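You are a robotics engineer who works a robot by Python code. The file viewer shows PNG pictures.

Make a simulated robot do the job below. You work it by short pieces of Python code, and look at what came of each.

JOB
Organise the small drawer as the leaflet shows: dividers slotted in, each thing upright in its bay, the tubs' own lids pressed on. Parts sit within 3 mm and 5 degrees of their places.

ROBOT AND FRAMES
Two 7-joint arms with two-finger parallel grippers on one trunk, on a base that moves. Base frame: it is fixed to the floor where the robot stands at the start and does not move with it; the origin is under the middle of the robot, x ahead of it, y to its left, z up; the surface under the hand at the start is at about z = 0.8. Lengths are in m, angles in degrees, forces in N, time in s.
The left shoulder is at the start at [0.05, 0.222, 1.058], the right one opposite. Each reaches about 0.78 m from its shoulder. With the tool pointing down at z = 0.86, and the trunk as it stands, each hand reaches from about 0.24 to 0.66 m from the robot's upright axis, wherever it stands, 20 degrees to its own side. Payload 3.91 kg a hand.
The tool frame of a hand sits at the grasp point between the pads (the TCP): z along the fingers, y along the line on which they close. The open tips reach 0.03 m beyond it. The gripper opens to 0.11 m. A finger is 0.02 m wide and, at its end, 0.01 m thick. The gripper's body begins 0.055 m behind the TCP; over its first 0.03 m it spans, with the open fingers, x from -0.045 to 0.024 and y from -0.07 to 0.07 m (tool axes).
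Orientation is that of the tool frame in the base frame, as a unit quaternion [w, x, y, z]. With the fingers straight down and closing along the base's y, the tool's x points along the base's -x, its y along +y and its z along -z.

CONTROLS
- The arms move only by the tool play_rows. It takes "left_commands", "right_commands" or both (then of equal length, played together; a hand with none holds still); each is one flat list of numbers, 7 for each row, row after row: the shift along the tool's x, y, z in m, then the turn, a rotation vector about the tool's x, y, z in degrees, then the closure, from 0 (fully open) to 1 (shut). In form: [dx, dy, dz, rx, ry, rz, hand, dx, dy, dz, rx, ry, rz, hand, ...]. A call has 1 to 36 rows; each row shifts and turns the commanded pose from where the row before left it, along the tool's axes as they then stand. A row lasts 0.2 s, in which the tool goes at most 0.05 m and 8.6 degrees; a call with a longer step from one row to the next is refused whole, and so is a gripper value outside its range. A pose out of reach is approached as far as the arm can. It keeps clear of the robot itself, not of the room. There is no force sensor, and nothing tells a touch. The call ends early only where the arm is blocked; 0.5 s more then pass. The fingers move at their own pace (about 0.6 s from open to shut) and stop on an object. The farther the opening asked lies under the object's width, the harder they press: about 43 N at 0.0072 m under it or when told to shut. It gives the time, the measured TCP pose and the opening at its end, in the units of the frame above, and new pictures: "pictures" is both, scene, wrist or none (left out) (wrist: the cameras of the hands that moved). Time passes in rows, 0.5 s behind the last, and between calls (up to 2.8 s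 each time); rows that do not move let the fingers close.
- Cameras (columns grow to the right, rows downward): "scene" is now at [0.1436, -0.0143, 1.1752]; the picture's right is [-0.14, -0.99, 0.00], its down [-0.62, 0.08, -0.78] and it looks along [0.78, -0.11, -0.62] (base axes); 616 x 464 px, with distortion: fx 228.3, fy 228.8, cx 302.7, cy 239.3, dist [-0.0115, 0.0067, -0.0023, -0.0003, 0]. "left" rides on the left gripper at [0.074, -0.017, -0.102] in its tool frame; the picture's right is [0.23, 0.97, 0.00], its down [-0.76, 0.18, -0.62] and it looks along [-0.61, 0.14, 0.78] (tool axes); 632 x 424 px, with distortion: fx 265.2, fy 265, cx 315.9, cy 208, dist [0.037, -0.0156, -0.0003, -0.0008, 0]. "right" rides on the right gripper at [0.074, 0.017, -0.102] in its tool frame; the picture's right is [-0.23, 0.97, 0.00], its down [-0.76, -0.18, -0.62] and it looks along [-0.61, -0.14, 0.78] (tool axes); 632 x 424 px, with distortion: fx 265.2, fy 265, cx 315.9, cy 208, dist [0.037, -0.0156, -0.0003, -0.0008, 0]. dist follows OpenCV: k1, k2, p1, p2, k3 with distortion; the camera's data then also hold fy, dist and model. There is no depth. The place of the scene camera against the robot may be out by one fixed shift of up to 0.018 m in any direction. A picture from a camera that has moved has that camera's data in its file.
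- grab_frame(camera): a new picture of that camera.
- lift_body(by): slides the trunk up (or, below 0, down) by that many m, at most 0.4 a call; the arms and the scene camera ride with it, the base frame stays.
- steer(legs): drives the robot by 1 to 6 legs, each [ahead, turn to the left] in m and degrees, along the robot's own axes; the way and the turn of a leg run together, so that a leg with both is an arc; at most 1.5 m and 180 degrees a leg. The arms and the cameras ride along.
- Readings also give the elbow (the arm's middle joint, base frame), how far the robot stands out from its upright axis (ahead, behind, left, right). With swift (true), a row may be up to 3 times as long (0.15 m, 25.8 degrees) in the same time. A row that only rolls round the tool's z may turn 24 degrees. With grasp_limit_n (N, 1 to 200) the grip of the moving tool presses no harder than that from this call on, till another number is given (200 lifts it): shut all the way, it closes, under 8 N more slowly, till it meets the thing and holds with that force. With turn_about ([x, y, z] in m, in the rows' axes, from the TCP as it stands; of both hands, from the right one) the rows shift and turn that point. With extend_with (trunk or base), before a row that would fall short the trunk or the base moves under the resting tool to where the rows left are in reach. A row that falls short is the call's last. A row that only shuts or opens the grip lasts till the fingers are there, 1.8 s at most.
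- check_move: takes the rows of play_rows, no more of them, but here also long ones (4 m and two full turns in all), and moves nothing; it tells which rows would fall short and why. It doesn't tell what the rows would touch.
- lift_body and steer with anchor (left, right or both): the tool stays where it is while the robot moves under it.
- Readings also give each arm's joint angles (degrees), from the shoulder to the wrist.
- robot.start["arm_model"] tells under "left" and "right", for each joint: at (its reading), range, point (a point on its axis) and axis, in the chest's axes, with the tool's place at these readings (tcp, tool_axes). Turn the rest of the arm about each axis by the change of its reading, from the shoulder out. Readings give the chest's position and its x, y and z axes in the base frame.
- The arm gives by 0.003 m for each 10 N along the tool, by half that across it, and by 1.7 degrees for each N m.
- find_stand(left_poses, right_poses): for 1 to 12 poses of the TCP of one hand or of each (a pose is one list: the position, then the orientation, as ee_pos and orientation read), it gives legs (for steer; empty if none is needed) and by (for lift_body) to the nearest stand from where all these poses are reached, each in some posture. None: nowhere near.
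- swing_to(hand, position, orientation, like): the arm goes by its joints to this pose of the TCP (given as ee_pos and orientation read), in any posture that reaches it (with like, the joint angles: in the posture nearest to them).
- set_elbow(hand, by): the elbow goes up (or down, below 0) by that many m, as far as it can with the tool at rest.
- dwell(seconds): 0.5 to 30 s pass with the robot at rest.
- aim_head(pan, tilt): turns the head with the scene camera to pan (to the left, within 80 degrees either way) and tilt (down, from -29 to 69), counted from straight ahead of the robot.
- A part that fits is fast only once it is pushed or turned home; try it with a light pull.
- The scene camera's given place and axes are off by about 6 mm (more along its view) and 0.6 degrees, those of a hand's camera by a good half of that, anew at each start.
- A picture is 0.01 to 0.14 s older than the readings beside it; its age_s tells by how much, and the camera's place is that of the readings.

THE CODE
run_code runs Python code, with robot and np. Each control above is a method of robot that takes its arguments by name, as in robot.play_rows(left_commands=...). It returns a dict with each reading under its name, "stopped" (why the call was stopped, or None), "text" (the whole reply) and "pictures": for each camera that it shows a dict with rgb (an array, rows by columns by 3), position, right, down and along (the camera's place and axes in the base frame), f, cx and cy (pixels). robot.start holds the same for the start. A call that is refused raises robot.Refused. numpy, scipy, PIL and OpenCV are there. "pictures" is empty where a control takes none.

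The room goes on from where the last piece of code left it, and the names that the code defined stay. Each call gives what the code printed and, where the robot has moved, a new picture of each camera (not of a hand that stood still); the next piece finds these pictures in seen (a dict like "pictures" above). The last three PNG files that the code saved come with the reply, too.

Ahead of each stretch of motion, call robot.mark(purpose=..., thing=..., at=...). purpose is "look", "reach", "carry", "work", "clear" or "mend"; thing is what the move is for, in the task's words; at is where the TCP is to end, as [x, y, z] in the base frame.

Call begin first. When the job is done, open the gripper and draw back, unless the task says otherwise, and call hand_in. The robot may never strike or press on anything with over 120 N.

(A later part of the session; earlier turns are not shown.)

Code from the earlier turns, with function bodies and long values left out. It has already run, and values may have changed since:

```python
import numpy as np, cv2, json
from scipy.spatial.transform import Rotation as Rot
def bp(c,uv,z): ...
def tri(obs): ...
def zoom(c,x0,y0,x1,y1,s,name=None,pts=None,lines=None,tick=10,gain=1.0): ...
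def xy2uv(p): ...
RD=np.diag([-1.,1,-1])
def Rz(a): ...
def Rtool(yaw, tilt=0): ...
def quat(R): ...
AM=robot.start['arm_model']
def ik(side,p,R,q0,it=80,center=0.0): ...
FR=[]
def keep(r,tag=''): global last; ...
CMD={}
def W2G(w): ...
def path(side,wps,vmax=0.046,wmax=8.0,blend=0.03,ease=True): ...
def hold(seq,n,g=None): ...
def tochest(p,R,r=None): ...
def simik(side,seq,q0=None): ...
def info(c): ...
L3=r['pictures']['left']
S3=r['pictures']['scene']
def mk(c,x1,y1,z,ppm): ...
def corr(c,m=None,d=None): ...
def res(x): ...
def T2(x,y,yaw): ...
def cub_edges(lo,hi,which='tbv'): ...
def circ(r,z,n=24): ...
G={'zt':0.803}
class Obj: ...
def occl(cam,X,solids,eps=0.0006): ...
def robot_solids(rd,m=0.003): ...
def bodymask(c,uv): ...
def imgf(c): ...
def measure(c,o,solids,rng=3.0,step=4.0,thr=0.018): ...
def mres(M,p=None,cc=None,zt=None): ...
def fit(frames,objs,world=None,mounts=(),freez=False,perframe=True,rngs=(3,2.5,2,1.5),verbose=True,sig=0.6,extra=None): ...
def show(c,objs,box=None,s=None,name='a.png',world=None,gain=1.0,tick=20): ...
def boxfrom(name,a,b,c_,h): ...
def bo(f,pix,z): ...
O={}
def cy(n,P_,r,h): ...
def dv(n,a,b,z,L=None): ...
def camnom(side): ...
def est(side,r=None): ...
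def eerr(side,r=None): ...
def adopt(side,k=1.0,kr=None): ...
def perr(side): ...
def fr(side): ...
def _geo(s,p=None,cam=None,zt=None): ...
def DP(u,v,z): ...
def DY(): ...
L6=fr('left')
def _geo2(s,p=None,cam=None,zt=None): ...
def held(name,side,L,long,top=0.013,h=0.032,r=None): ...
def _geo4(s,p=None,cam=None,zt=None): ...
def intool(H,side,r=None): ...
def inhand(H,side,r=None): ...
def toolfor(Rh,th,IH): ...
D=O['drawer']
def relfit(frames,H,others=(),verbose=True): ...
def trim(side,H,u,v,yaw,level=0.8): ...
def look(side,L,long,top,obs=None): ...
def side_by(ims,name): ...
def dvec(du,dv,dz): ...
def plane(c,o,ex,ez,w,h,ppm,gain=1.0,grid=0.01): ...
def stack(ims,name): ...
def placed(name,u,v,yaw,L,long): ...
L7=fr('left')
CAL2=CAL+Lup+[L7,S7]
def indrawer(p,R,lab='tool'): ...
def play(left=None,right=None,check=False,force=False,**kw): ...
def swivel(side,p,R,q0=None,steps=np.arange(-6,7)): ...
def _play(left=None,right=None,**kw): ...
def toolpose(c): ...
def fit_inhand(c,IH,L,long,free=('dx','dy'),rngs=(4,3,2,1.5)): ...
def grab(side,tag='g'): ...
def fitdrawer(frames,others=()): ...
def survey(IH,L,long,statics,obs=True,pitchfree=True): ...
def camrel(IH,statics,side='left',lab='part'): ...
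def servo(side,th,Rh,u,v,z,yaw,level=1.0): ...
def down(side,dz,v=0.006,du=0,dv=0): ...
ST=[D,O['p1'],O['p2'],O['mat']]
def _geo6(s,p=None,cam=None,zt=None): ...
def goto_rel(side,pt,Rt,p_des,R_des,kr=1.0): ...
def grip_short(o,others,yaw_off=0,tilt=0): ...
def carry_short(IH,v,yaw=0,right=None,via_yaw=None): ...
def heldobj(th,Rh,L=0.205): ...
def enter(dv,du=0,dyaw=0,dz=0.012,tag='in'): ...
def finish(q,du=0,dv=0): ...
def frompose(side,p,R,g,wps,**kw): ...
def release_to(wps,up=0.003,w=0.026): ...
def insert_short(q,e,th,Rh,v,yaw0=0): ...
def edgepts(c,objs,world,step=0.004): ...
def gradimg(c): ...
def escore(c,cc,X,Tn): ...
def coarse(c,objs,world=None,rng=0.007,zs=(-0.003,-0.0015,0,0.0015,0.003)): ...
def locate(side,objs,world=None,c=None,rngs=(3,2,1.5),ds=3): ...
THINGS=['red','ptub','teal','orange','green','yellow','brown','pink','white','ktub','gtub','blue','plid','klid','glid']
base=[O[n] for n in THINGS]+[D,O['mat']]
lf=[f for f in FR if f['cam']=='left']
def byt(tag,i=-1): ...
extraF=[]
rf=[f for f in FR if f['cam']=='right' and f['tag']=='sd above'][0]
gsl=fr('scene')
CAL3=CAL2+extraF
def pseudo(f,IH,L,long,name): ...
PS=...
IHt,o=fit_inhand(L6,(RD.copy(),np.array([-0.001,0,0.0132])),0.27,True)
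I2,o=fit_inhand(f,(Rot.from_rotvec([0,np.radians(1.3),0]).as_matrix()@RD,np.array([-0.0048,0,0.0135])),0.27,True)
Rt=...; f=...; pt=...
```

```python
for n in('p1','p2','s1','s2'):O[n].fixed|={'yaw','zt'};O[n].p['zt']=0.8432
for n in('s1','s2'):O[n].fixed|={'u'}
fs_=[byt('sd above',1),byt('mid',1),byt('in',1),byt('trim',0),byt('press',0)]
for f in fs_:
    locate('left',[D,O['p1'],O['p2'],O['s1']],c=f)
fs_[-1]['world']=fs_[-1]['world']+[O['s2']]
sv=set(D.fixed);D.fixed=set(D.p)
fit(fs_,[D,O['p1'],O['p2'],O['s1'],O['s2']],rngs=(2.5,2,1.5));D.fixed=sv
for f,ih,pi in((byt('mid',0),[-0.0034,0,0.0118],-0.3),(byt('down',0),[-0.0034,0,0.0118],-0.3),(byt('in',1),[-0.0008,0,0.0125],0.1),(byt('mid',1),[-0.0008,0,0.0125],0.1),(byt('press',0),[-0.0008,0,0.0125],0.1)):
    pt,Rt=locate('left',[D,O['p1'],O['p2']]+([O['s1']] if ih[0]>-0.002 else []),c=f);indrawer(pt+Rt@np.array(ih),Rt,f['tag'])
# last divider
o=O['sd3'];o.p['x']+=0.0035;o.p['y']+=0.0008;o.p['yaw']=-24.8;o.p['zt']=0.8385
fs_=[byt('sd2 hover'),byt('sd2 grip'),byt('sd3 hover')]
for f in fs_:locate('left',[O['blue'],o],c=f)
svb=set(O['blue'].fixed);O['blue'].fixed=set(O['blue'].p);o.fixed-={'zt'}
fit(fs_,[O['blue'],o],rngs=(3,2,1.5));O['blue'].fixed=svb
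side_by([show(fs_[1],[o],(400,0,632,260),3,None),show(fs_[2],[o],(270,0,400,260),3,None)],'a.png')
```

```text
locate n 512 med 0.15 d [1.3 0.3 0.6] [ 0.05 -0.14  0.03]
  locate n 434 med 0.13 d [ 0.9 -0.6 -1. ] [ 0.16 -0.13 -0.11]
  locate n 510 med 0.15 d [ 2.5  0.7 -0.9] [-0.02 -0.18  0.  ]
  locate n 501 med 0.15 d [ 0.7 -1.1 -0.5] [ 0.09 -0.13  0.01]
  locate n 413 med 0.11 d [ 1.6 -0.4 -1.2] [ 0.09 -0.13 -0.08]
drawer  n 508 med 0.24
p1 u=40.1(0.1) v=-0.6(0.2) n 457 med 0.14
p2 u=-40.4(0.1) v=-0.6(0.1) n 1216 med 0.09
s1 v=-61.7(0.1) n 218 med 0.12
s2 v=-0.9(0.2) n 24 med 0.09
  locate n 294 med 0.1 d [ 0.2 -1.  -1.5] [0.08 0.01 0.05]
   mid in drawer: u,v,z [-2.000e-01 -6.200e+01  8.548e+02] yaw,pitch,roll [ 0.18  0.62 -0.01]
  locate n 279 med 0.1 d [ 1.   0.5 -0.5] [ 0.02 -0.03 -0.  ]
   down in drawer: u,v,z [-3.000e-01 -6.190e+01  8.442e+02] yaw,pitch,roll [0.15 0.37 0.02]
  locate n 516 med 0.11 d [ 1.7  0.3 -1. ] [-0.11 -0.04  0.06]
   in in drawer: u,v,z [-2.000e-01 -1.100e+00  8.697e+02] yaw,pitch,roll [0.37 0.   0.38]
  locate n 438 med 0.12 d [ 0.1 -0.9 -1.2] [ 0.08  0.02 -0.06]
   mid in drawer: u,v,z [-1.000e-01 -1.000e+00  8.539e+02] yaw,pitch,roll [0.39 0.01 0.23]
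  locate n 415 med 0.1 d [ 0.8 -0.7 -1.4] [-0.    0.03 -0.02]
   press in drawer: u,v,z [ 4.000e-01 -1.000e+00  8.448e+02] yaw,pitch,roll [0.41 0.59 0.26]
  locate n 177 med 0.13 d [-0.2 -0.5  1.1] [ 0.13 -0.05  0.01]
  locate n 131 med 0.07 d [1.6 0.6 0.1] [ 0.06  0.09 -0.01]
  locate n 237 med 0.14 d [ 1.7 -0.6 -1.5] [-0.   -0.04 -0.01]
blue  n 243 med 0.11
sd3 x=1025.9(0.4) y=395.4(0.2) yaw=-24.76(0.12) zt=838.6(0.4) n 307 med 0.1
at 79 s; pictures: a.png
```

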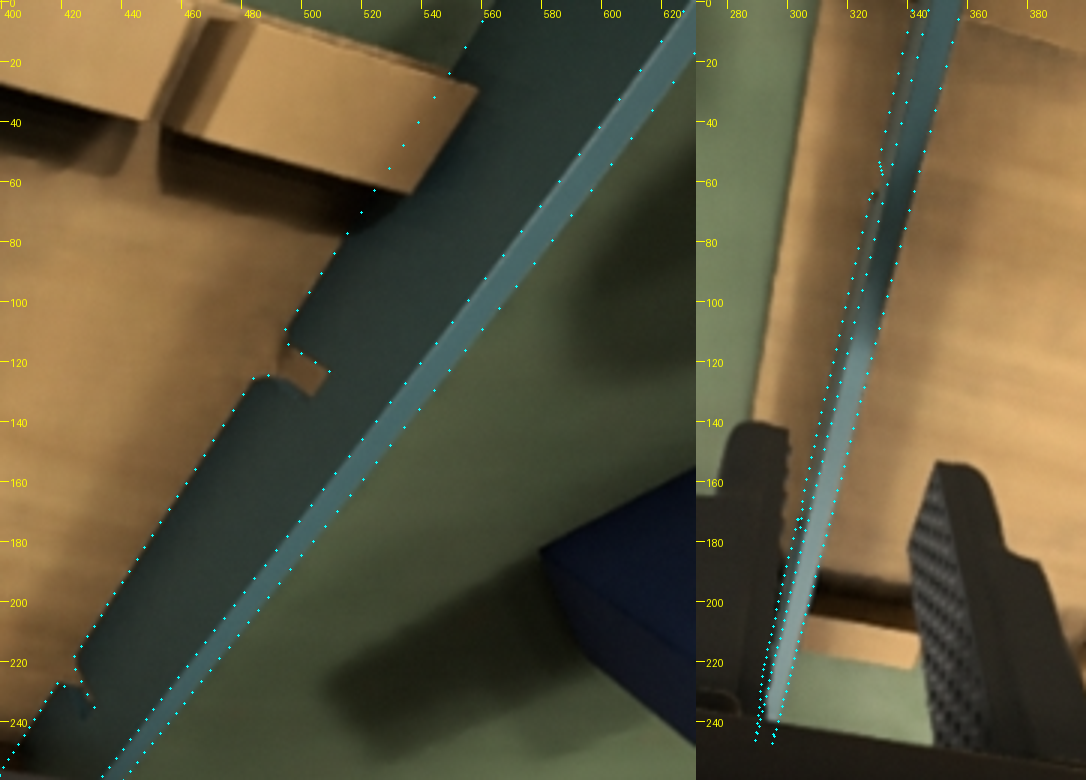

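```python
def grip_short(o,others,yaw_off=0,tilt=0):
    pt,Rt=toolpose(fr('left'));Rh,th=o.frame(o.p);th[2]=o.p['zt']
    Rdes=Rtool(o.p['yaw']+yaw_off+0.15,tilt);pdes=th-Rdes@np.array([-0.001,0,0.0122])
    p,R=goto_rel('left',pt,Rt,pdes,Rdes,0.7);g=CMD['left']['g'];assert g<0.9
    s=path('left',[dict(p=p+[0,0,0.022],R=R,v=0.022),dict(p=p,v=0.012)],ease=False);s=hold(s,1);s+=[(p,R,1.0)]
    r=play(left=s,tag=o.name+' grip');perr('left')
    pt,Rt=locate('left',others)
    IH=(Rt.T@Rh@Rz(yaw_off),Rt.T@(th-pt));print('in tool',(IH[1]*1000).round(1),np.degrees(Rot.from_matrix(IH[0]@RD).as_rotvec()).round(2))
    return IH
IH=grip_short(O['sd3'],[O['sd3'],O['blue']],180)
side_by([zoom(f,315,55,365,125,10,gain=1.6) for f in(byt('sd1 grip'),byt('sd2 grip'),fr('left'))],'a.png')
show(fr('left'),[O['sd3'],O['blue']],(0,0,420,260),3.4,'b.png')
```

```text
sd3 grip rows 5 t 80.6 stopped None {"left joints allow a turn about the tool's z of": [160.0, -170.0]} chest [0.3286, 0.2148, 1.1335]
   left [1.0268, 0.394, 0.8504] err [ 0.5 -1.   0.9] [-0.01 -0.01 -0.03] w 0.0039 q [79.5, 43.9, -90.1, 39.1, -88.7, 79.4, -4.6]
  fused err left [ 0.7 -1.4  0.9] [-0.05  0.06  0.  ]
  locate n 142 med 0.37 d [-1.7 -0.1  1.4] [-0.08  0.1  -0.11]
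in tool [-0.9 -0.5 10.9] [0.35 0.01 0.37]
at 81 s; pictures: scene, left, a.png, b.png
```

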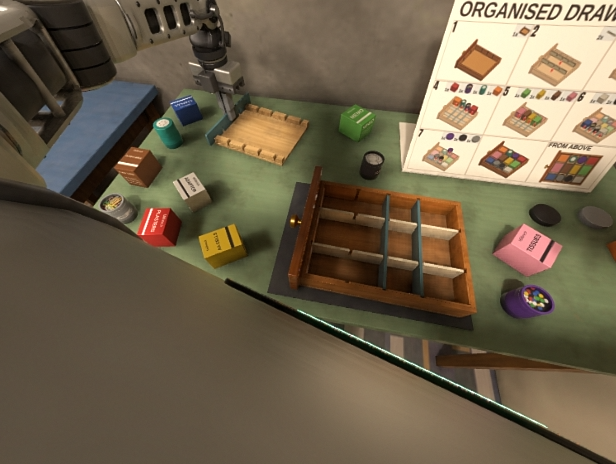

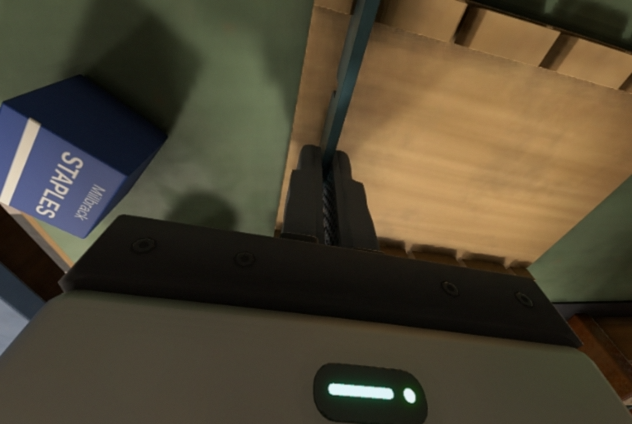

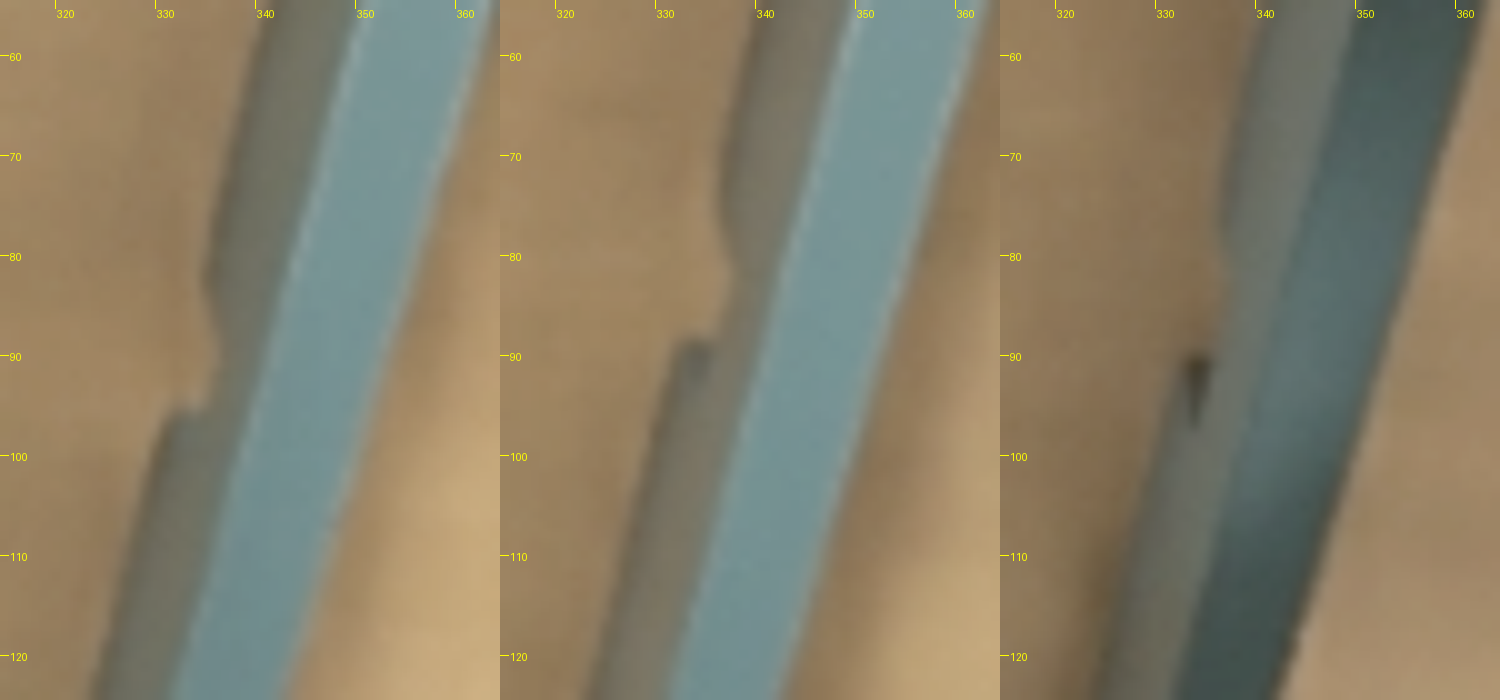

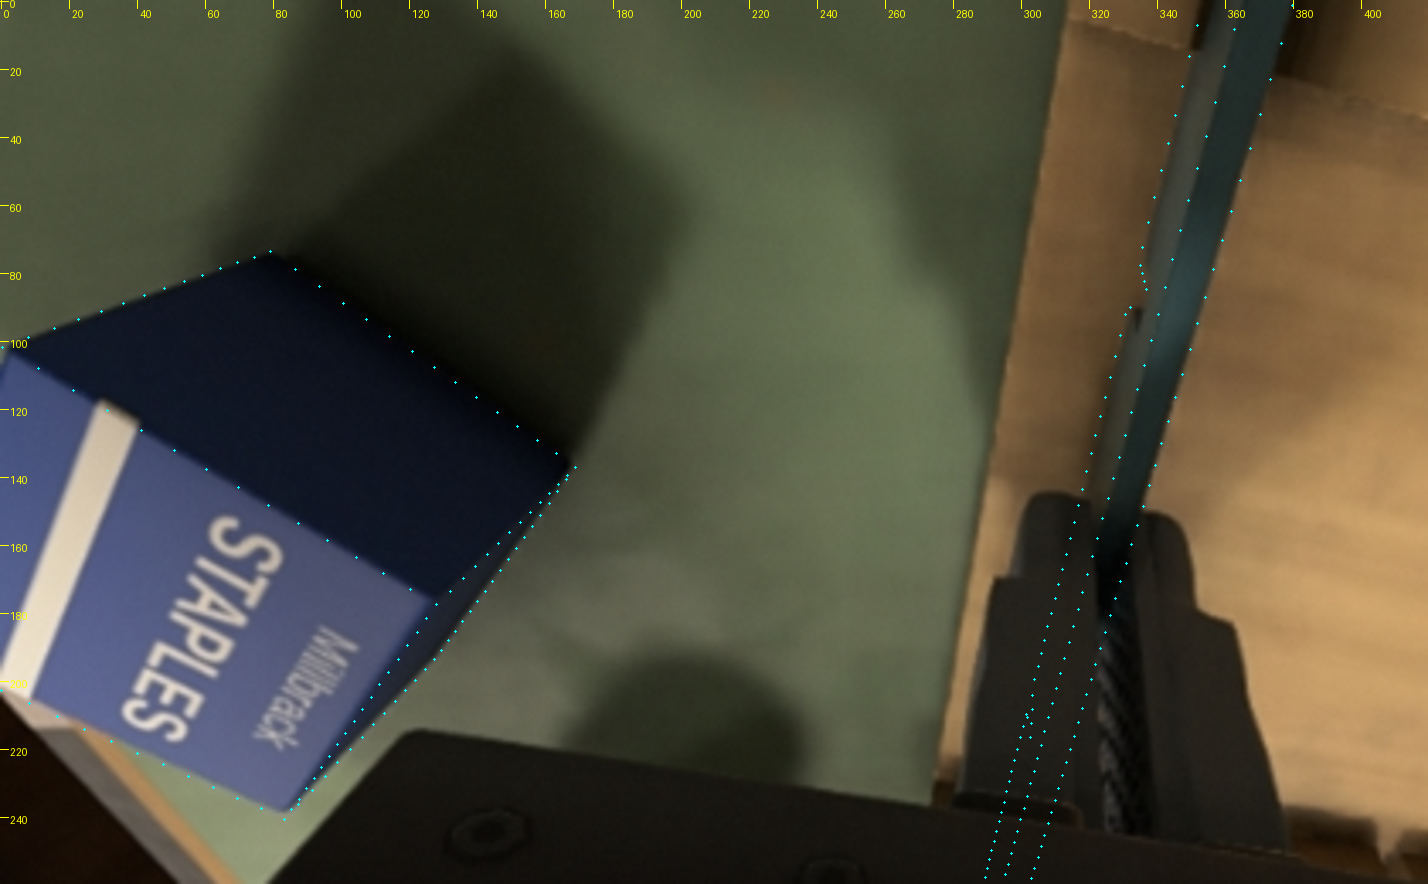

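```python
V0=-0.0007;U0=-0.00015
IH=(RD.copy(),np.array([-0.0012,0,0.0113]))
adopt('left',0.7,0.5)
r=carry_short(IH,0.0604,yaw=180.3);perr('left')
q,e,th,Rh=camrel(IH,ST);H=heldobj(th,Rh)
gs=fr('scene');gs['mask']=S3['mask'];locate('scene',ST,ST+[H],c=gs) if False else None;gs['d']=np.zeros(6)
show(fr('left'),ST+[H],(0,0,632,260),2.4,'a.png',gain=1.4);show(gs,ST+[H],(290,170,430,310),7,'b.png',gain=1.4)
```

```text
sd above rows 21 t 85.1 stopped None {"left joints allow a turn about the tool's z of": [270.0, -70.0]} chest [0.3302, 0.2141, 1.1401]
   left [0.6519, 0.1025, 0.8963] err [ 0.6  1.6 -1.7] [-0.14 -0.22 -0.13] w 0.0039 q [85.0, 23.5, -95.6, 115.2, -97.7, 85.1, 105.0]
  fused err left [ 0.5  2.2 -1.9] [-0.15 -0.24 -0.17]
  locate n 520 med 0.16 d [ 0.6  1.1 -0.5] [ 0.12 -0.04 -0.07]
   part in drawer: u,v,z [-5.000e-01  6.250e+01  8.854e+02] yaw,pitch,roll [-1.7988e+02  3.9000e-01 -1.0000e-02]
at 85 s; pictures: scene, left, a.png, b.png
```

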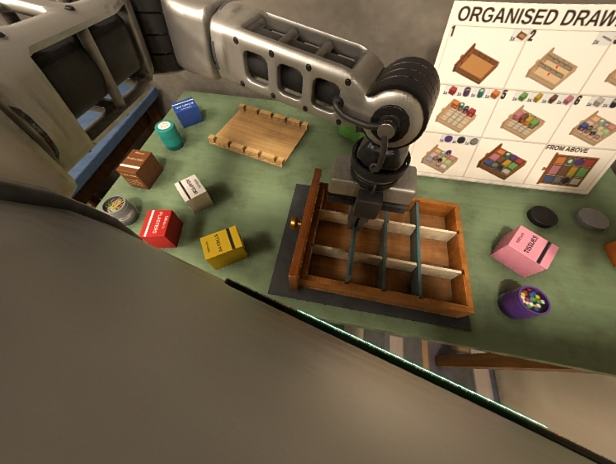

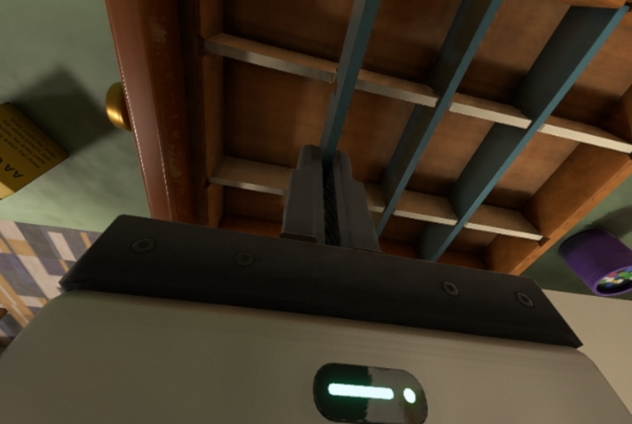

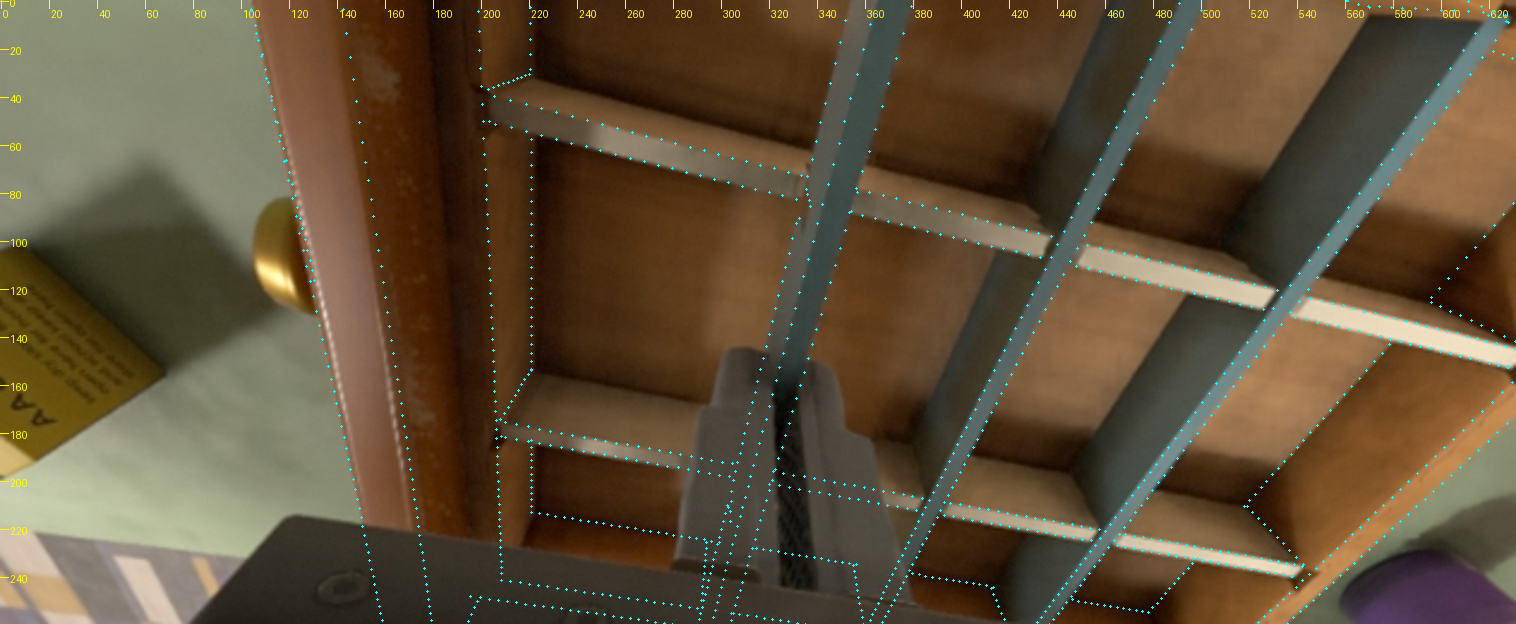

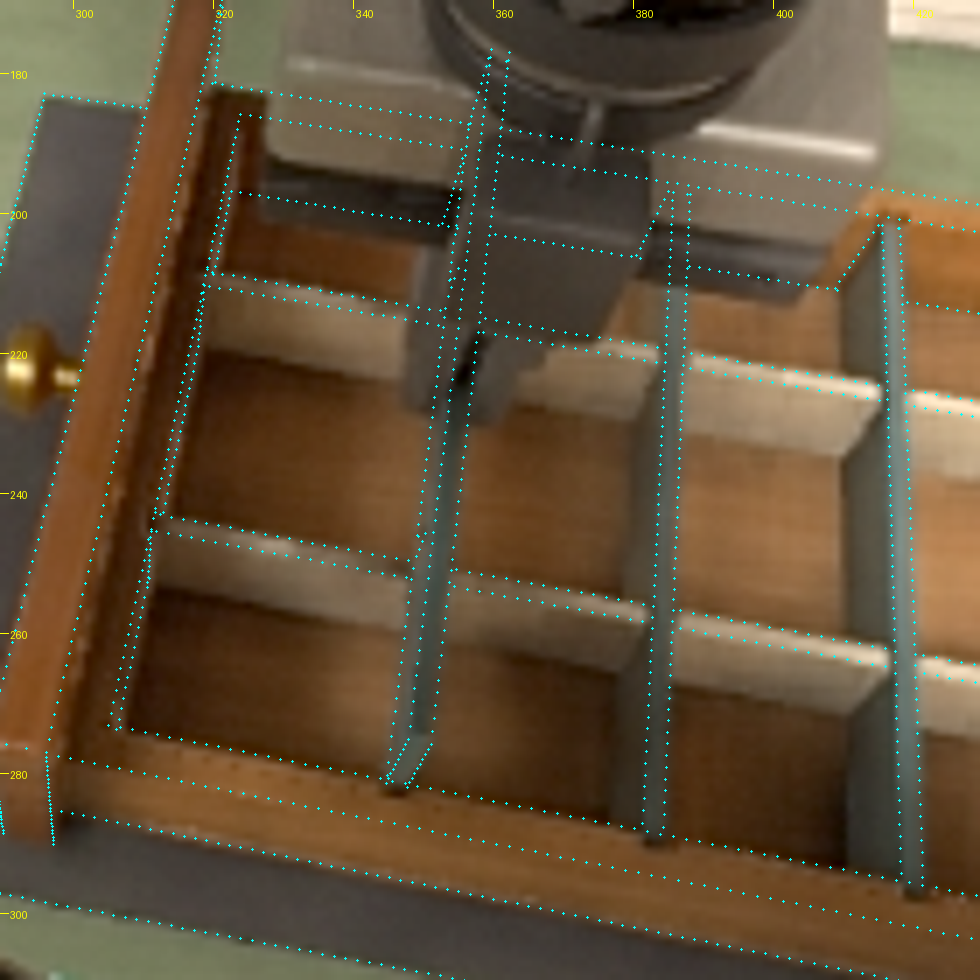

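```python
ok=insert_short(q,e,th,Rh,0.0604,yaw0=180.4)
```

```text
trim rows 2 t 86.0 stopped None {"left joints allow a turn about the tool's z of": [270.0, -70.0]} chest [0.331, 0.2138, 1.1368]
   left [0.6508, 0.1011, 0.8928] err [-0.4  2.  -1. ] [-0.15 -0.1  -0.29] w 0.0039 q [85.8, 23.2, -96.7, 114.8, -96.9, 83.8, 105.0]
  locate n 508 med 0.16 d [0.5 1.5 0.7] [ 0.15 -0.07 -0.05]
   part in drawer: u,v,z [ -1.6  60.8 881.1] yaw,pitch,roll [-1.799e+02 -8.000e-02  9.000e-02]
in rows 4 t 87.0 stopped None {"left joints allow a turn about the tool's z of": [270.0, -70.0]} chest [0.331, 0.214, 1.1369]
   left [0.652, 0.0992, 0.8808] err [-0.3  0.9 -1. ] [-0.03 -0.11 -0.32] w 0.0039 q [84.7, 22.7, -97.7, 113.8, -98.3, 83.2, 104.8]
  fused err left [-0.   1.6 -0.5] [-0.03 -0.13 -0.33]
  locate n 466 med 0.16 d [0.3 1.4 1.5] [ 0.14 -0.13 -0.04]
   part in drawer: u,v,z [-3.000e-01  6.010e+01  8.701e+02] yaw,pitch,roll [-1.7978e+02  3.0000e-02 -1.5000e-01]
mid rows 3 t 87.9 stopped None {"left joints allow a turn about the tool's z of": [270.0, -70.0]} chest [0.331, 0.2137, 1.1369]
   left [0.6515, 0.1008, 0.8639] err [-0.9  2.3 -1.4] [-0.14  0.01 -0.32] w 0.0039 q [82.8, 22.6, -99.2, 113.3, -100.8, 81.6, 104.8]
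  fused err left [-1.4  2.8 -1.2] [-0.16 -0.04 -0.38]
  locate n 363 med 0.14 d [ 1.4 -0.1 -0.6] [-0.05 -0.23 -0.03]
   part in drawer: u,v,z [-4.000e-01  6.030e+01  8.533e+02] yaw,pitch,roll [-1.7995e+02 -2.1000e-01 -2.0000e-02]
down rows 4 t 88.8 stopped None {"left joints allow a turn about the tool's z of": [270.0, -70.0]} chest [0.3295, 0.2141, 1.1365]
   left [0.6507, 0.101, 0.8557] err [-1.7  2.5  4. ] [-0.16 -0.22 -0.44] w 0.0039 q [81.9, 22.4, -100.0, 112.7, -102.2, 80.9, 104.7]
  fused err left [-1.6  2.9  3.5] [-0.2  -0.27 -0.41]
  locate n 331 med 0.13 d [ 1.5  0.8 -1.4] [-0.08 -0.32 -0.02]
   part in drawer: u,v,z [-1.00e-01  6.04e+01  8.45e+02] yaw,pitch,roll [-1.7997e+02  0.0000e+00 -6.0000e-02]
at 89 s; pictures: scene, left
```

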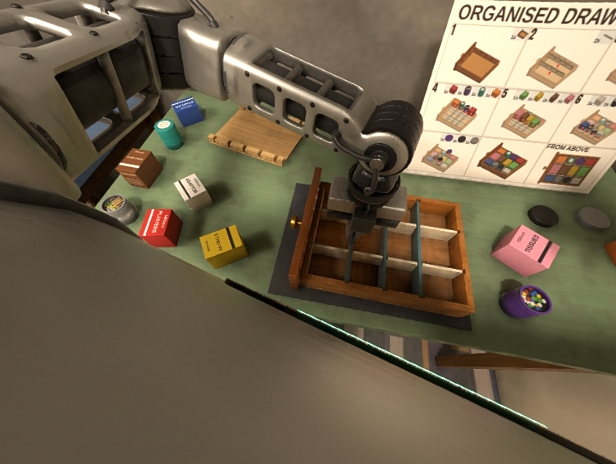

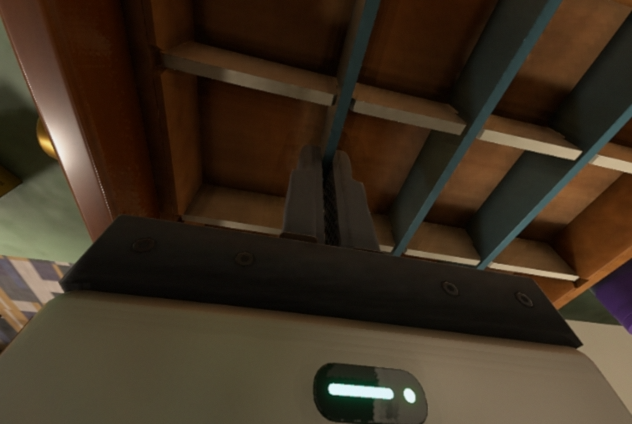

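```python
O['s3']=placed('s3',0,0.0604,0,0.205,False);O['s3'].p['zt']=0.8432;ST.append(O['s3'])
COL=dict(R=-0.0976,r=-0.03055,l=0.03055,L=0.0976);ROW=dict(far=0.071,mid=0.0,near=-0.071)
BAY=dict(red=('far','R'),ptub=('far','r'),teal=('far','l'),orange=('far','L'),green=('mid','R'),yellow=('mid','r'),brown=('mid','l'),pink=('mid','L'),white=('near','R'),ktub=('near','r'),gtub=('near','l'),blue=('near','L'))
def bay(n): return ROW[BAY[n][0]]+U0,COL[BAY[n][1]]+V0
def pref(side,p,R):
    # IK with the elbow out, as the arm likes it
    q0=[85,30,-93,90,-93,83,-60] if side=='left' else [95,50,-98,100,-88,88,-60]
    rg=AM[side]['range'];sv=rg[6];rg[6]=[-720,720];q,e=ik(side,*tochest(p,R),q0,it=150);rg[6]=sv;q[6]=(q[6]+180)%360-180
    return q.round(0).astype(int).tolist(),round(e,4)
for n in THINGS:
    o=O[n];side='right' if o.p['y']<-0.1 else 'left';z=0.8014+o.p['h']+0.02 if 'lid' not in n else 0.833
    y0=o.p.get('yaw',0);print(n,side,'pick',[(round(y0+k),)+pref(side,[o.p['x'],o.p['y'],z],Rtool(y0+k)) for k in (0,)])
    if n in BAY:print('     place',[(round(DY()+k),)+pref(side,DP(*bay(n),z+0.01),Rtool(DY()+k)) for k in (0,)])
```

```text
red left pick [(1, [79, 113, -103, 141, -105, 73, -124], np.float64(0.0))]
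     place [(-12, [84, -8, -95, 65, -94, 84, -94], np.float64(0.0))]
ptub right pick [(0, [88, 71, -105, 126, -100, 77, -149], np.float64(0.0))]
     place [(-12, [87, 21, -99, 95, -93, 80, -118], np.float64(0.0))]
teal left pick [(0, [83, 74, -95, 68, -87, 79, -162], np.float64(0.0))]
     place [(-12, [85, 18, -95, 96, -95, 84, -89], np.float64(0.0))]
orange right pick [(-100, [84, 51, -99, 48, -84, 78, -108], np.float64(0.0001))]
     place [(-12, [86, -1, -99, 81, -93, 81, -109], np.float64(0.0))]
green left pick [(-44, [82, -6, -93, 4, -88, 79, 171], np.float64(0.038))]
     place [(-12, [83, -8, -96, 79, -95, 84, -80], np.float64(0.0))]
yellow left pick [(113, [46, 76, -68, 144, -107, 88, 25], np.float64(0.027))]
     place [(-12, [84, 5, -96, 96, -96, 84, -76], np.float64(0.0))]
brown left pick [(-13, [83, 98, -98, 98, -91, 76, -169], np.float64(0.0))]
     place [(-12, [85, 17, -97, 109, -98, 84, -75], np.float64(0.0))]
pink right pick [(-46, [87, 56, -102, 100, -94, 77, -114], np.float64(0.0))]
     place [(-12, [87, 3, -100, 99, -95, 81, -95], np.float64(0.0))]
white left pick [(-144, [85, 92, -102, 125, -100, 76, 95], np.float64(0.0))]
     place [(-12, [83, -11, -97, 89, -97, 84, -67], np.float64(0.0))]
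ktub left pick [(0, [83, 11, -94, 62, -93, 82, -104], np.float64(0.0))]
     place [(-12, [83, 1, -97, 106, -99, 85, -62], np.float64(0.0))]
gtub left pick [(0, [80, 118, -101, 121, -96, 71, -151], np.float64(0.0))]
     place [(-12, [83, 12, -99, 119, -101, 84, -60], np.float64(0.0))]
blue left pick [(-58, [80, 38, -95, 3, -80, 80, 112], np.float64(0.0165))]
     place [(-12, [83, 25, -100, 131, -103, 84, -61], np.float64(0.0))]
plid right pick [(0, [84, 76, -104, 78, -87, 70, 158], np.float64(0.0))]
klid right pick [(0, [81, 37, -98, 52, -87, 75, 170], np.float64(0.0))]
glid right pick [(0, [78, 21, -96, 2, -80, 78, 136], np.float64(0.0138))]
at 89 s; pictures: none, as the robot has not moved
```

```python
f=byt('sd1 grip');pt,Rt=toolpose(f)
a=plane(f,pt+Rt@[0.01,0,0],Rt[:,1],-Rt[:,2],(-0.035,0.035),(-0.04,0.05),9000,1.6,grid=0.005)
f2=L3;pt,Rt=toolpose(f2)
b=plane(f2,pt+Rt@[0,0.055,0],Rt[:,0],-Rt[:,2],(-0.025,0.025),(-0.04,0.05),9000,1.6,grid=0.005)
side_by([a,b],'a.png')
side_by([zoom(L7,440,0,632,330,3.3,gain=1.5,tick=20),zoom(byt('ld2 above',0),400,0,632,330,3.3,gain=1.5,tick=20)],'b.png')
```

```text
at 89 s; pictures: a.png, b.png
```

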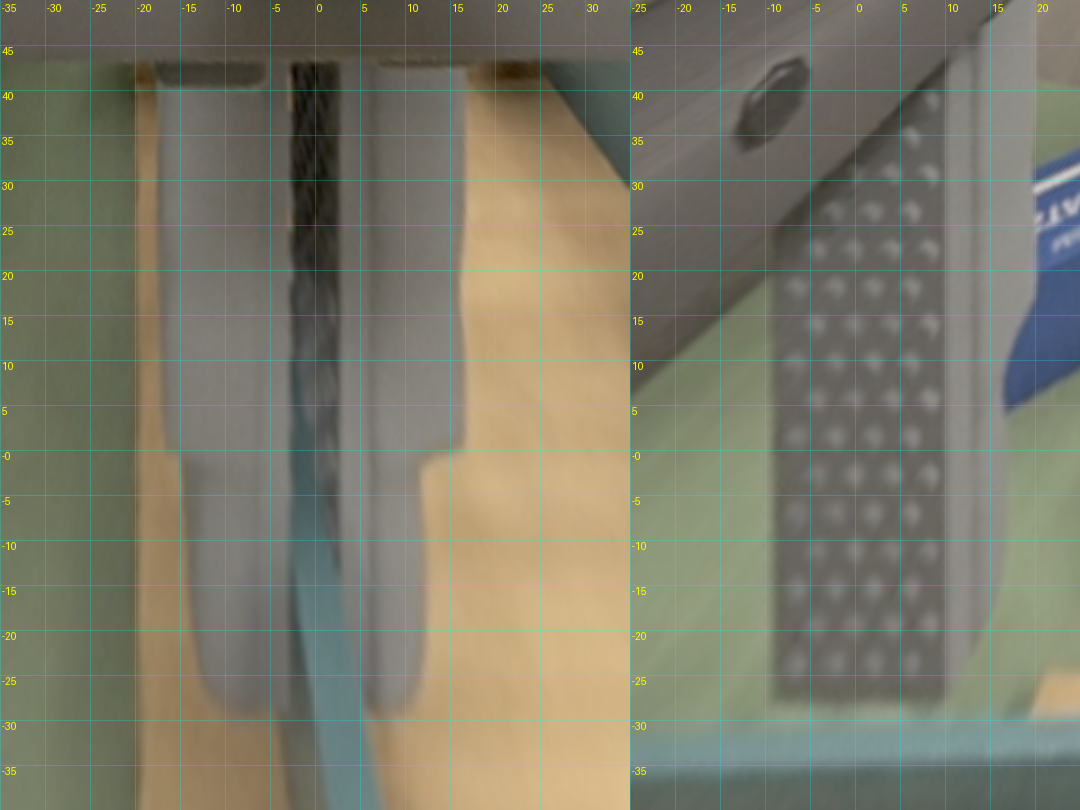

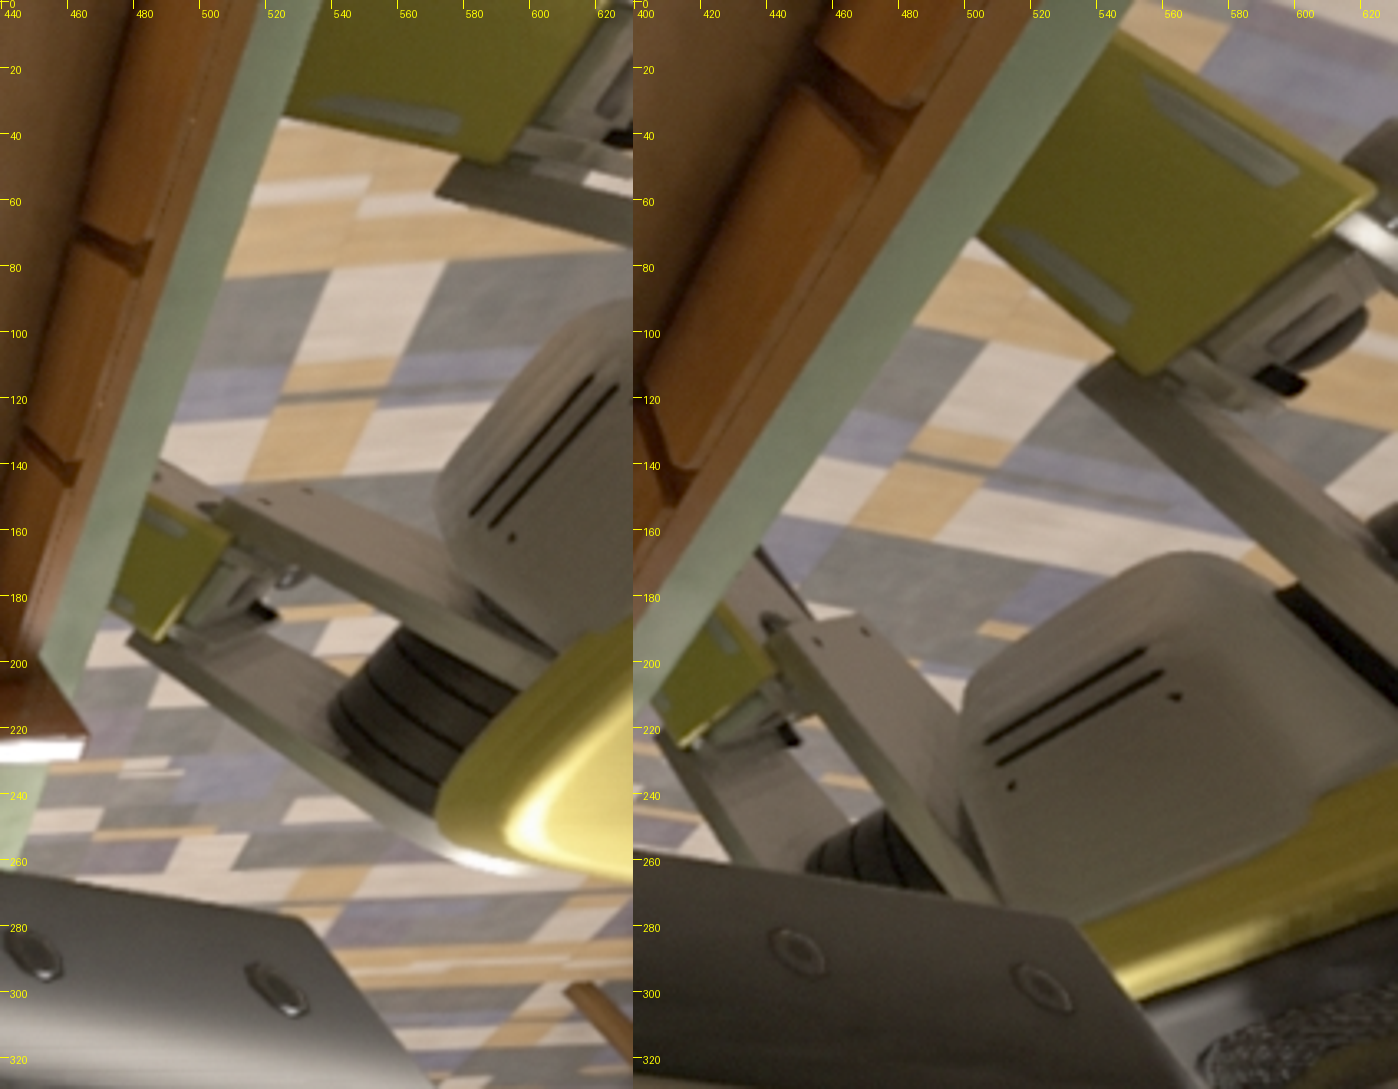

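```python
fa=corr(L7);fb=corr(byt('ld2 above',0))
for nm,ua,ub in(('dot',(594.5,162.5),(514.5,237.5)),('slit end',(582,155.5),(507,224.5)),('slit top',(619.5,112.5),(555,196)),('foot L',(487,192),(414,225)),('foot R',(590,47),(556,112)),('knee L',(506,150),(443,191)),('screw',(520,151),(455.5,193.5))):
    X,res_=tri([(fa,np.array(ua,float)),(fb,np.array(ub,float))]);print(nm,xy2uv(X[:2]).round(3),X[2].round(3),res_)
for uv in((520,30),(490,120),(470,190)):print('edge',xy2uv(bp(fa,uv,0.8014)[:2]).round(3))
for uv in((572,240),(580,225),(600,205),(620,190)):
    print('trunk ray',[(xy2uv(bp(fa,uv,z)[:2]).round(3).tolist(),z) for z in(0.7,0.77,0.8,0.85)])
print(xy2uv(last['robot x, y, heading'][:2]))
```

```text
dot [0.309 0.295] 0.788 [array([-0.2,  0. ]), array([0.2, 0. ])]
slit end [0.308 0.296] 0.766 [array([ 0., -0.]), array([-0., -0.])]
slit top [0.295 0.237] 0.768 [array([-0.3,  0.1]), array([0.3, 0. ])]
foot L [0.369 0.4  ] 0.698 [array([-0.3, -0. ]), array([0.3, 0.1])]
foot R [0.305 0.176] 0.694 [array([-0.1,  0. ]), array([ 0.1, -0. ])]
knee L [0.359 0.321] 0.691 [array([-0., -0.]), array([0., 0.])]
screw [0.328 0.331] 0.68 [array([-0.6,  0. ]), array([0.5, 0.2])]
edge [0.471 0.134]
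edge [0.471 0.219]
edge [0.466 0.316]
trunk ray [([0.155, 0.541], 0.7), ([0.243, 0.463], 0.77), ([0.28, 0.429], 0.8), ([0.343, 0.373], 0.85)]
trunk ray [([0.161, 0.498], 0.7), ([0.247, 0.427], 0.77), ([0.284, 0.397], 0.8), ([0.346, 0.346], 0.85)]
trunk ray [([0.15, 0.448], 0.7), ([0.239, 0.386], 0.77), ([0.276, 0.359], 0.8), ([0.339, 0.314], 0.85)]
trunk ray [([0.134, 0.415], 0.7), ([0.225, 0.358], 0.77), ([0.264, 0.334], 0.8), ([0.329, 0.294], 0.85)]
[0.28445642 0.26782278]
at 89 s; pictures: none, as the robot has not moved
```

```python
def zz(n,ov=0.011):return 0.8014+O[n].p['h']-ov+0.03
def P3(n):return np.array([O[n].p['x'],O[n].p['y'],zz(n)])
print('yellow right',[(y,pref('right',P3('yellow'),Rtool(y))) for y in(23.4,-66.6)])
for t in(-15,-20,-25):print('yellow left',t,pref('left',P3('yellow'),Rtool(23.4,t)),pref('left',P3('yellow')+[0.02,-0.005,0.06],Rtool(23.4,t)))
for t in(12,15,18,22):print('green',t,pref('left',P3('green'),Rtool(136.1,-t)),pref('left',P3('green')+[0,0,0.05],Rtool(136.1,-t)))
for t in(6,9,12,15):print('blue',t,pref('left',P3('blue'),Rtool(32.5,t)),pref('left',P3('blue'),Rtool(212.5,-t)))
for t in(6,10,14):print('glid',t,pref('right',[0.6995,-0.4272,0.833],Rtool(-45,t)),pref('right',[0.6995,-0.4272,0.833],Rtool(135,-t)))
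print('red place',pref('left',DP(*bay('red'),0.88),Rtool(77.7)),'green place',pref('left',DP(*bay('green'),0.88),Rtool(77.7,-18)))
```

```text
yellow right [(23.4, ([71, -23, -94, 81, -106, 89, -115], np.float64(0.0611))), (-66.6, ([71, -23, -93, 81, -106, 90, -25], np.float64(0.0608)))]
yellow left -15 ([76, 85, -98, 143, -94, 73, -75], np.float64(0.0)) ([84, 85, -90, 142, -80, 83, -76], np.float64(0.0))
yellow left -20 ([74, 86, -97, 140, -88, 72, -80], np.float64(0.0)) ([82, 86, -89, 139, -76, 82, -80], np.float64(0.0))
yellow left -25 ([72, 86, -95, 137, -82, 72, -85], np.float64(0.0)) ([80, 86, -88, 136, -71, 82, -84], np.float64(0.0001))
green 12 ([82, -7, -88, 2, -91, 70, -11], np.float64(0.0078)) ([87, -4, -87, 8, -92, 75, -8], np.float64(0.0025))
green 15 ([81, 0, -86, 14, -95, 67, -5], np.float64(0.0001)) ([86, 4, -87, 24, -94, 72, 1], np.float64(0.0))
green 18 ([80, 7, -87, 29, -97, 65, 3], np.float64(0.0)) ([85, 9, -87, 34, -96, 70, 6], np.float64(0.0))
green 22 ([79, 12, -87, 39, -100, 61, 9], np.float64(0.0)) ([84, 14, -87, 43, -99, 66, 11], np.float64(0.0))
blue 6 ([80, 40, -91, 8, -86, 76, -154], np.float64(0.0008)) ([80, 40, -88, 8, -89, 76, 26], np.float64(0.0009))
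blue 9 ([81, 48, -93, 27, -89, 73, -144], np.float64(0.0)) ([79, 48, -88, 26, -93, 74, 36], np.float64(0.0))
blue 12 ([81, 52, -94, 35, -92, 70, -138], np.float64(0.0001)) ([79, 52, -88, 35, -96, 71, 42], np.float64(0.0001))
blue 15 ([81, 55, -96, 41, -95, 67, -133], np.float64(0.0)) ([78, 55, -88, 41, -100, 69, 47], np.float64(0.0))
glid 6 ([79, 30, -95, 20, -84, 71, -169], np.float64(0.0)) ([79, 30, -96, 20, -84, 71, 11], np.float64(0.0))
glid 10 ([80, 37, -97, 35, -87, 66, -161], np.float64(0.0001)) ([80, 37, -97, 35, -87, 66, 19], np.float64(0.0001))
glid 14 ([80, 41, -98, 43, -91, 62, -155], np.float64(0.0)) ([80, 41, -97, 43, -91, 62, 25], np.float64(0.0))
red place ([83, -8, -93, 65, -96, 85, -4], np.float64(0.0001)) green place ([78, 4, -92, 94, -106, 71, 14], np.float64(0.0001))
at 89 s; pictures: none, as the robot has not moved
```

```python
TIP=0.0295;ZF=0.8108
def tcp_for(o,yaw,tilt,ov):
    R=Rtool(yaw,tilt);return np.array([o.p['x'],o.p['y'],G['zt']+o.p['h']-ov])-R[:,2]*TIP,R
ONT=set(THINGS)   # still on the table
def statics(): return ST+[O[n] for n in THINGS if n in ONT]
def near(side,objs,dist=0.33):
    p=CMD[side]['p'];return [o for o in objs if np.linalg.norm(o.frame(o.p)[1][:2]-p[:2])<dist+(0.12 if o.kind in('drawer','mat','div') else 0)]
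def heldthing(n,Rh,th):
    o=O[n];e=Rot.from_matrix(Rh).as_euler('ZYX',degrees=True)
    H=Obj('h'+n,o.kind,**{k:v for k,v in o.p.items() if k not in('x','y','yaw','z0','u','v')});H.p.update(x=th[0],y=th[1],z=th[2],yaw=e[0],pitch=e[1],roll=e[2],z0=0.)
    for k in('neck',):
        if k in o.__dict__:H.__dict__[k]=o.__dict__[k]
    H.T=lambda p:(Rot.from_euler('ZYX',[p['yaw'],p['pitch'],p['roll']],degrees=True).as_matrix(),np.array([p['x'],p['y'],p['z']]))
    H.fixed=set(H.p)-{'x','y','z','yaw','pitch','roll'}
    if o.kind!='box':H.fixed|={'yaw'}
    H.prior=dict(z=(th[2],0.0012),pitch=(e[1],0.8),roll=(e[2],0.8),yaw=(e[0],1.5));return H
def fit_held(side,n,IH,c=None,rng=0.005):
    c=c or fr(side);c.setdefault('d',np.zeros(6));pt,Rt=toolpose(c);H=heldthing(n,Rt@IH[0],pt+Rt@IH[1]);g=dict(c);g['world']=[H]
    sh=coarse(g,[H],rng=rng,zs=(0,));H.p['x']+=sh[0];H.p['y']+=sh[1]
    Ms=fit([g],[H],perframe=False,rngs=(3,2,1.5),verbose=False);Rh,th=H.frame(H.p);IH2=(Rt.T@Rh,Rt.T@(th-pt));rr=np.concatenate([M['r'] for M in Ms])
    print('  held',n,'base in tool',(IH2[1]*1000).round(1),'moved',((IH2[1]-IH[1])*1000).round(1),'turned',np.degrees(Rot.from_matrix(IH2[0]@IH[0].T).as_rotvec()).round(2),'n',len(rr),'med',np.median(abs(rr)).round(2))
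    return IH2,H
GR={}
def approach(side,n,yaw,tilt,ov,w,via=(),hz=0.042):
    p,R=tcp_for(O[n],yaw,tilt,ov);GR[side]=dict(n=n,yaw=yaw,tilt=tilt,ov=ov,w=w)
    return list(via)+[dict(p=p+[0,0,hz],R=R,g=W2G(w))],p
def grip(side,limit=20,other=None):
    g=GR[side];o=O[g['n']];pt,Rt=toolpose(fr(side));p_,R_=tcp_for(o,g['yaw'],g['tilt'],g['ov'])
    p,R=goto_rel(side,pt,Rt,p_,R_,0.8);assert CMD[side]['g']<0.9
    s=path(side,[dict(p=p+[0,0,0.022],R=R,v=0.022),dict(p=p,v=0.012)],ease=False);s=hold(s,1);s+=[(p,R,1.0)]
    kw={side:s}
    r=play(**kw,tag=g['n']+' grip',grasp_limit_n=limit);perr(side)
    c=fr(side);c['d']=np.zeros(6);pt,Rt=toolpose(c);Rh,th=o.frame(o.p);th=th+[0,0,G['zt']]
    IH=(Rt.T@Rh,Rt.T@(th-pt));IH,H=fit_held(side,g['n'],IH,rng=0.007);g['IH']=IH;g['wid']=r[side+'_width'];return H
wp,pg=approach('left','red',O['red'].p['yaw']+180,0,0.011,0.066,via=[dict(p=DP(0.0,0.10,0.965)),dict(p=[0.69,0.40,0.955],R=Rtool(178),g=W2G(0.066))])
s=release_to(wp,up=0.004)
print(simik('left',s));o=play(left=s,check=True)
if 'every row' in o['text']:
    robot.mark(purpose="reach",thing="red box (plasters)",at=list(pg))
    r=play(left=s,tag='red hover');perr('left')
    locate('left',near('left',statics()))
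    show(fr('left'),near('left',statics()),(0,0,632,260),2.4,'a.png')
```

```text
(array([ 87., 116., -97., 143., -97.,  83.,  54.]), np.float64(0.0006))
15 rows: left hand would fall short: row 12, 13 (row 12: joint 4 at its end (1 is at the shoulder); short by 0.033 m and 1.0 degrees; another posture of the arm reaches the last pose; with extend_with the robot looks for a place from which the rows are in reach)
at 89 s; pictures: scene
```

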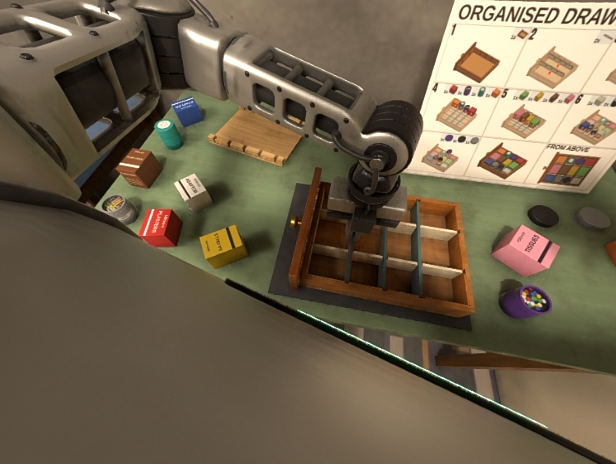

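```python
wp,pg=approach('left','red',O['red'].p['yaw']+180,8,0.010,0.066,via=[dict(p=DP(0.02,0.11,0.965)),dict(p=[0.705,0.28,0.965],R=Rtool(174,5)),dict(p=[0.705,0.42,0.95],R=Rtool(180,8),g=W2G(0.066))])
s=release_to(wp,up=0.004)
robot.mark(purpose="reach",thing="red box (plasters)",at=list(pg))
r=play(left=s,tag='red hover');perr('left')
locate('left',near('left',statics()))
show(fr('left'),near('left',statics()),(0,0,632,260),2.4,'a.png')
gs=fr('scene');gs['mask']=S3['mask'];locate('scene',ST,c=gs) if False else None
show(gs,ST,(280,150,490,320),5,'b.png',gain=1.3)
```

```text
red hover rows 15 t 92.6 stopped None {"left joints allow a turn about the tool's z of": [220.0, -120.0]} chest [0.3295, 0.2137, 1.1344]
   left [0.6778, 0.4816, 0.9071] err [ 1.6  2.5 -4.8] [-0.04 -0.09 -0.24] w 0.0661 q [84.0, 111.0, -95.3, 136.5, -90.2, 85.8, 51.2]
  fused err left [ 2.1  2.1 -5.1] [-0.05 -0.17 -0.2 ]
  locate n 286 med 0.43 d [-0.7  0.8 -0. ] [-0.05  0.08 -0.02]
at 93 s; pictures: scene, left, a.png, b.png
```

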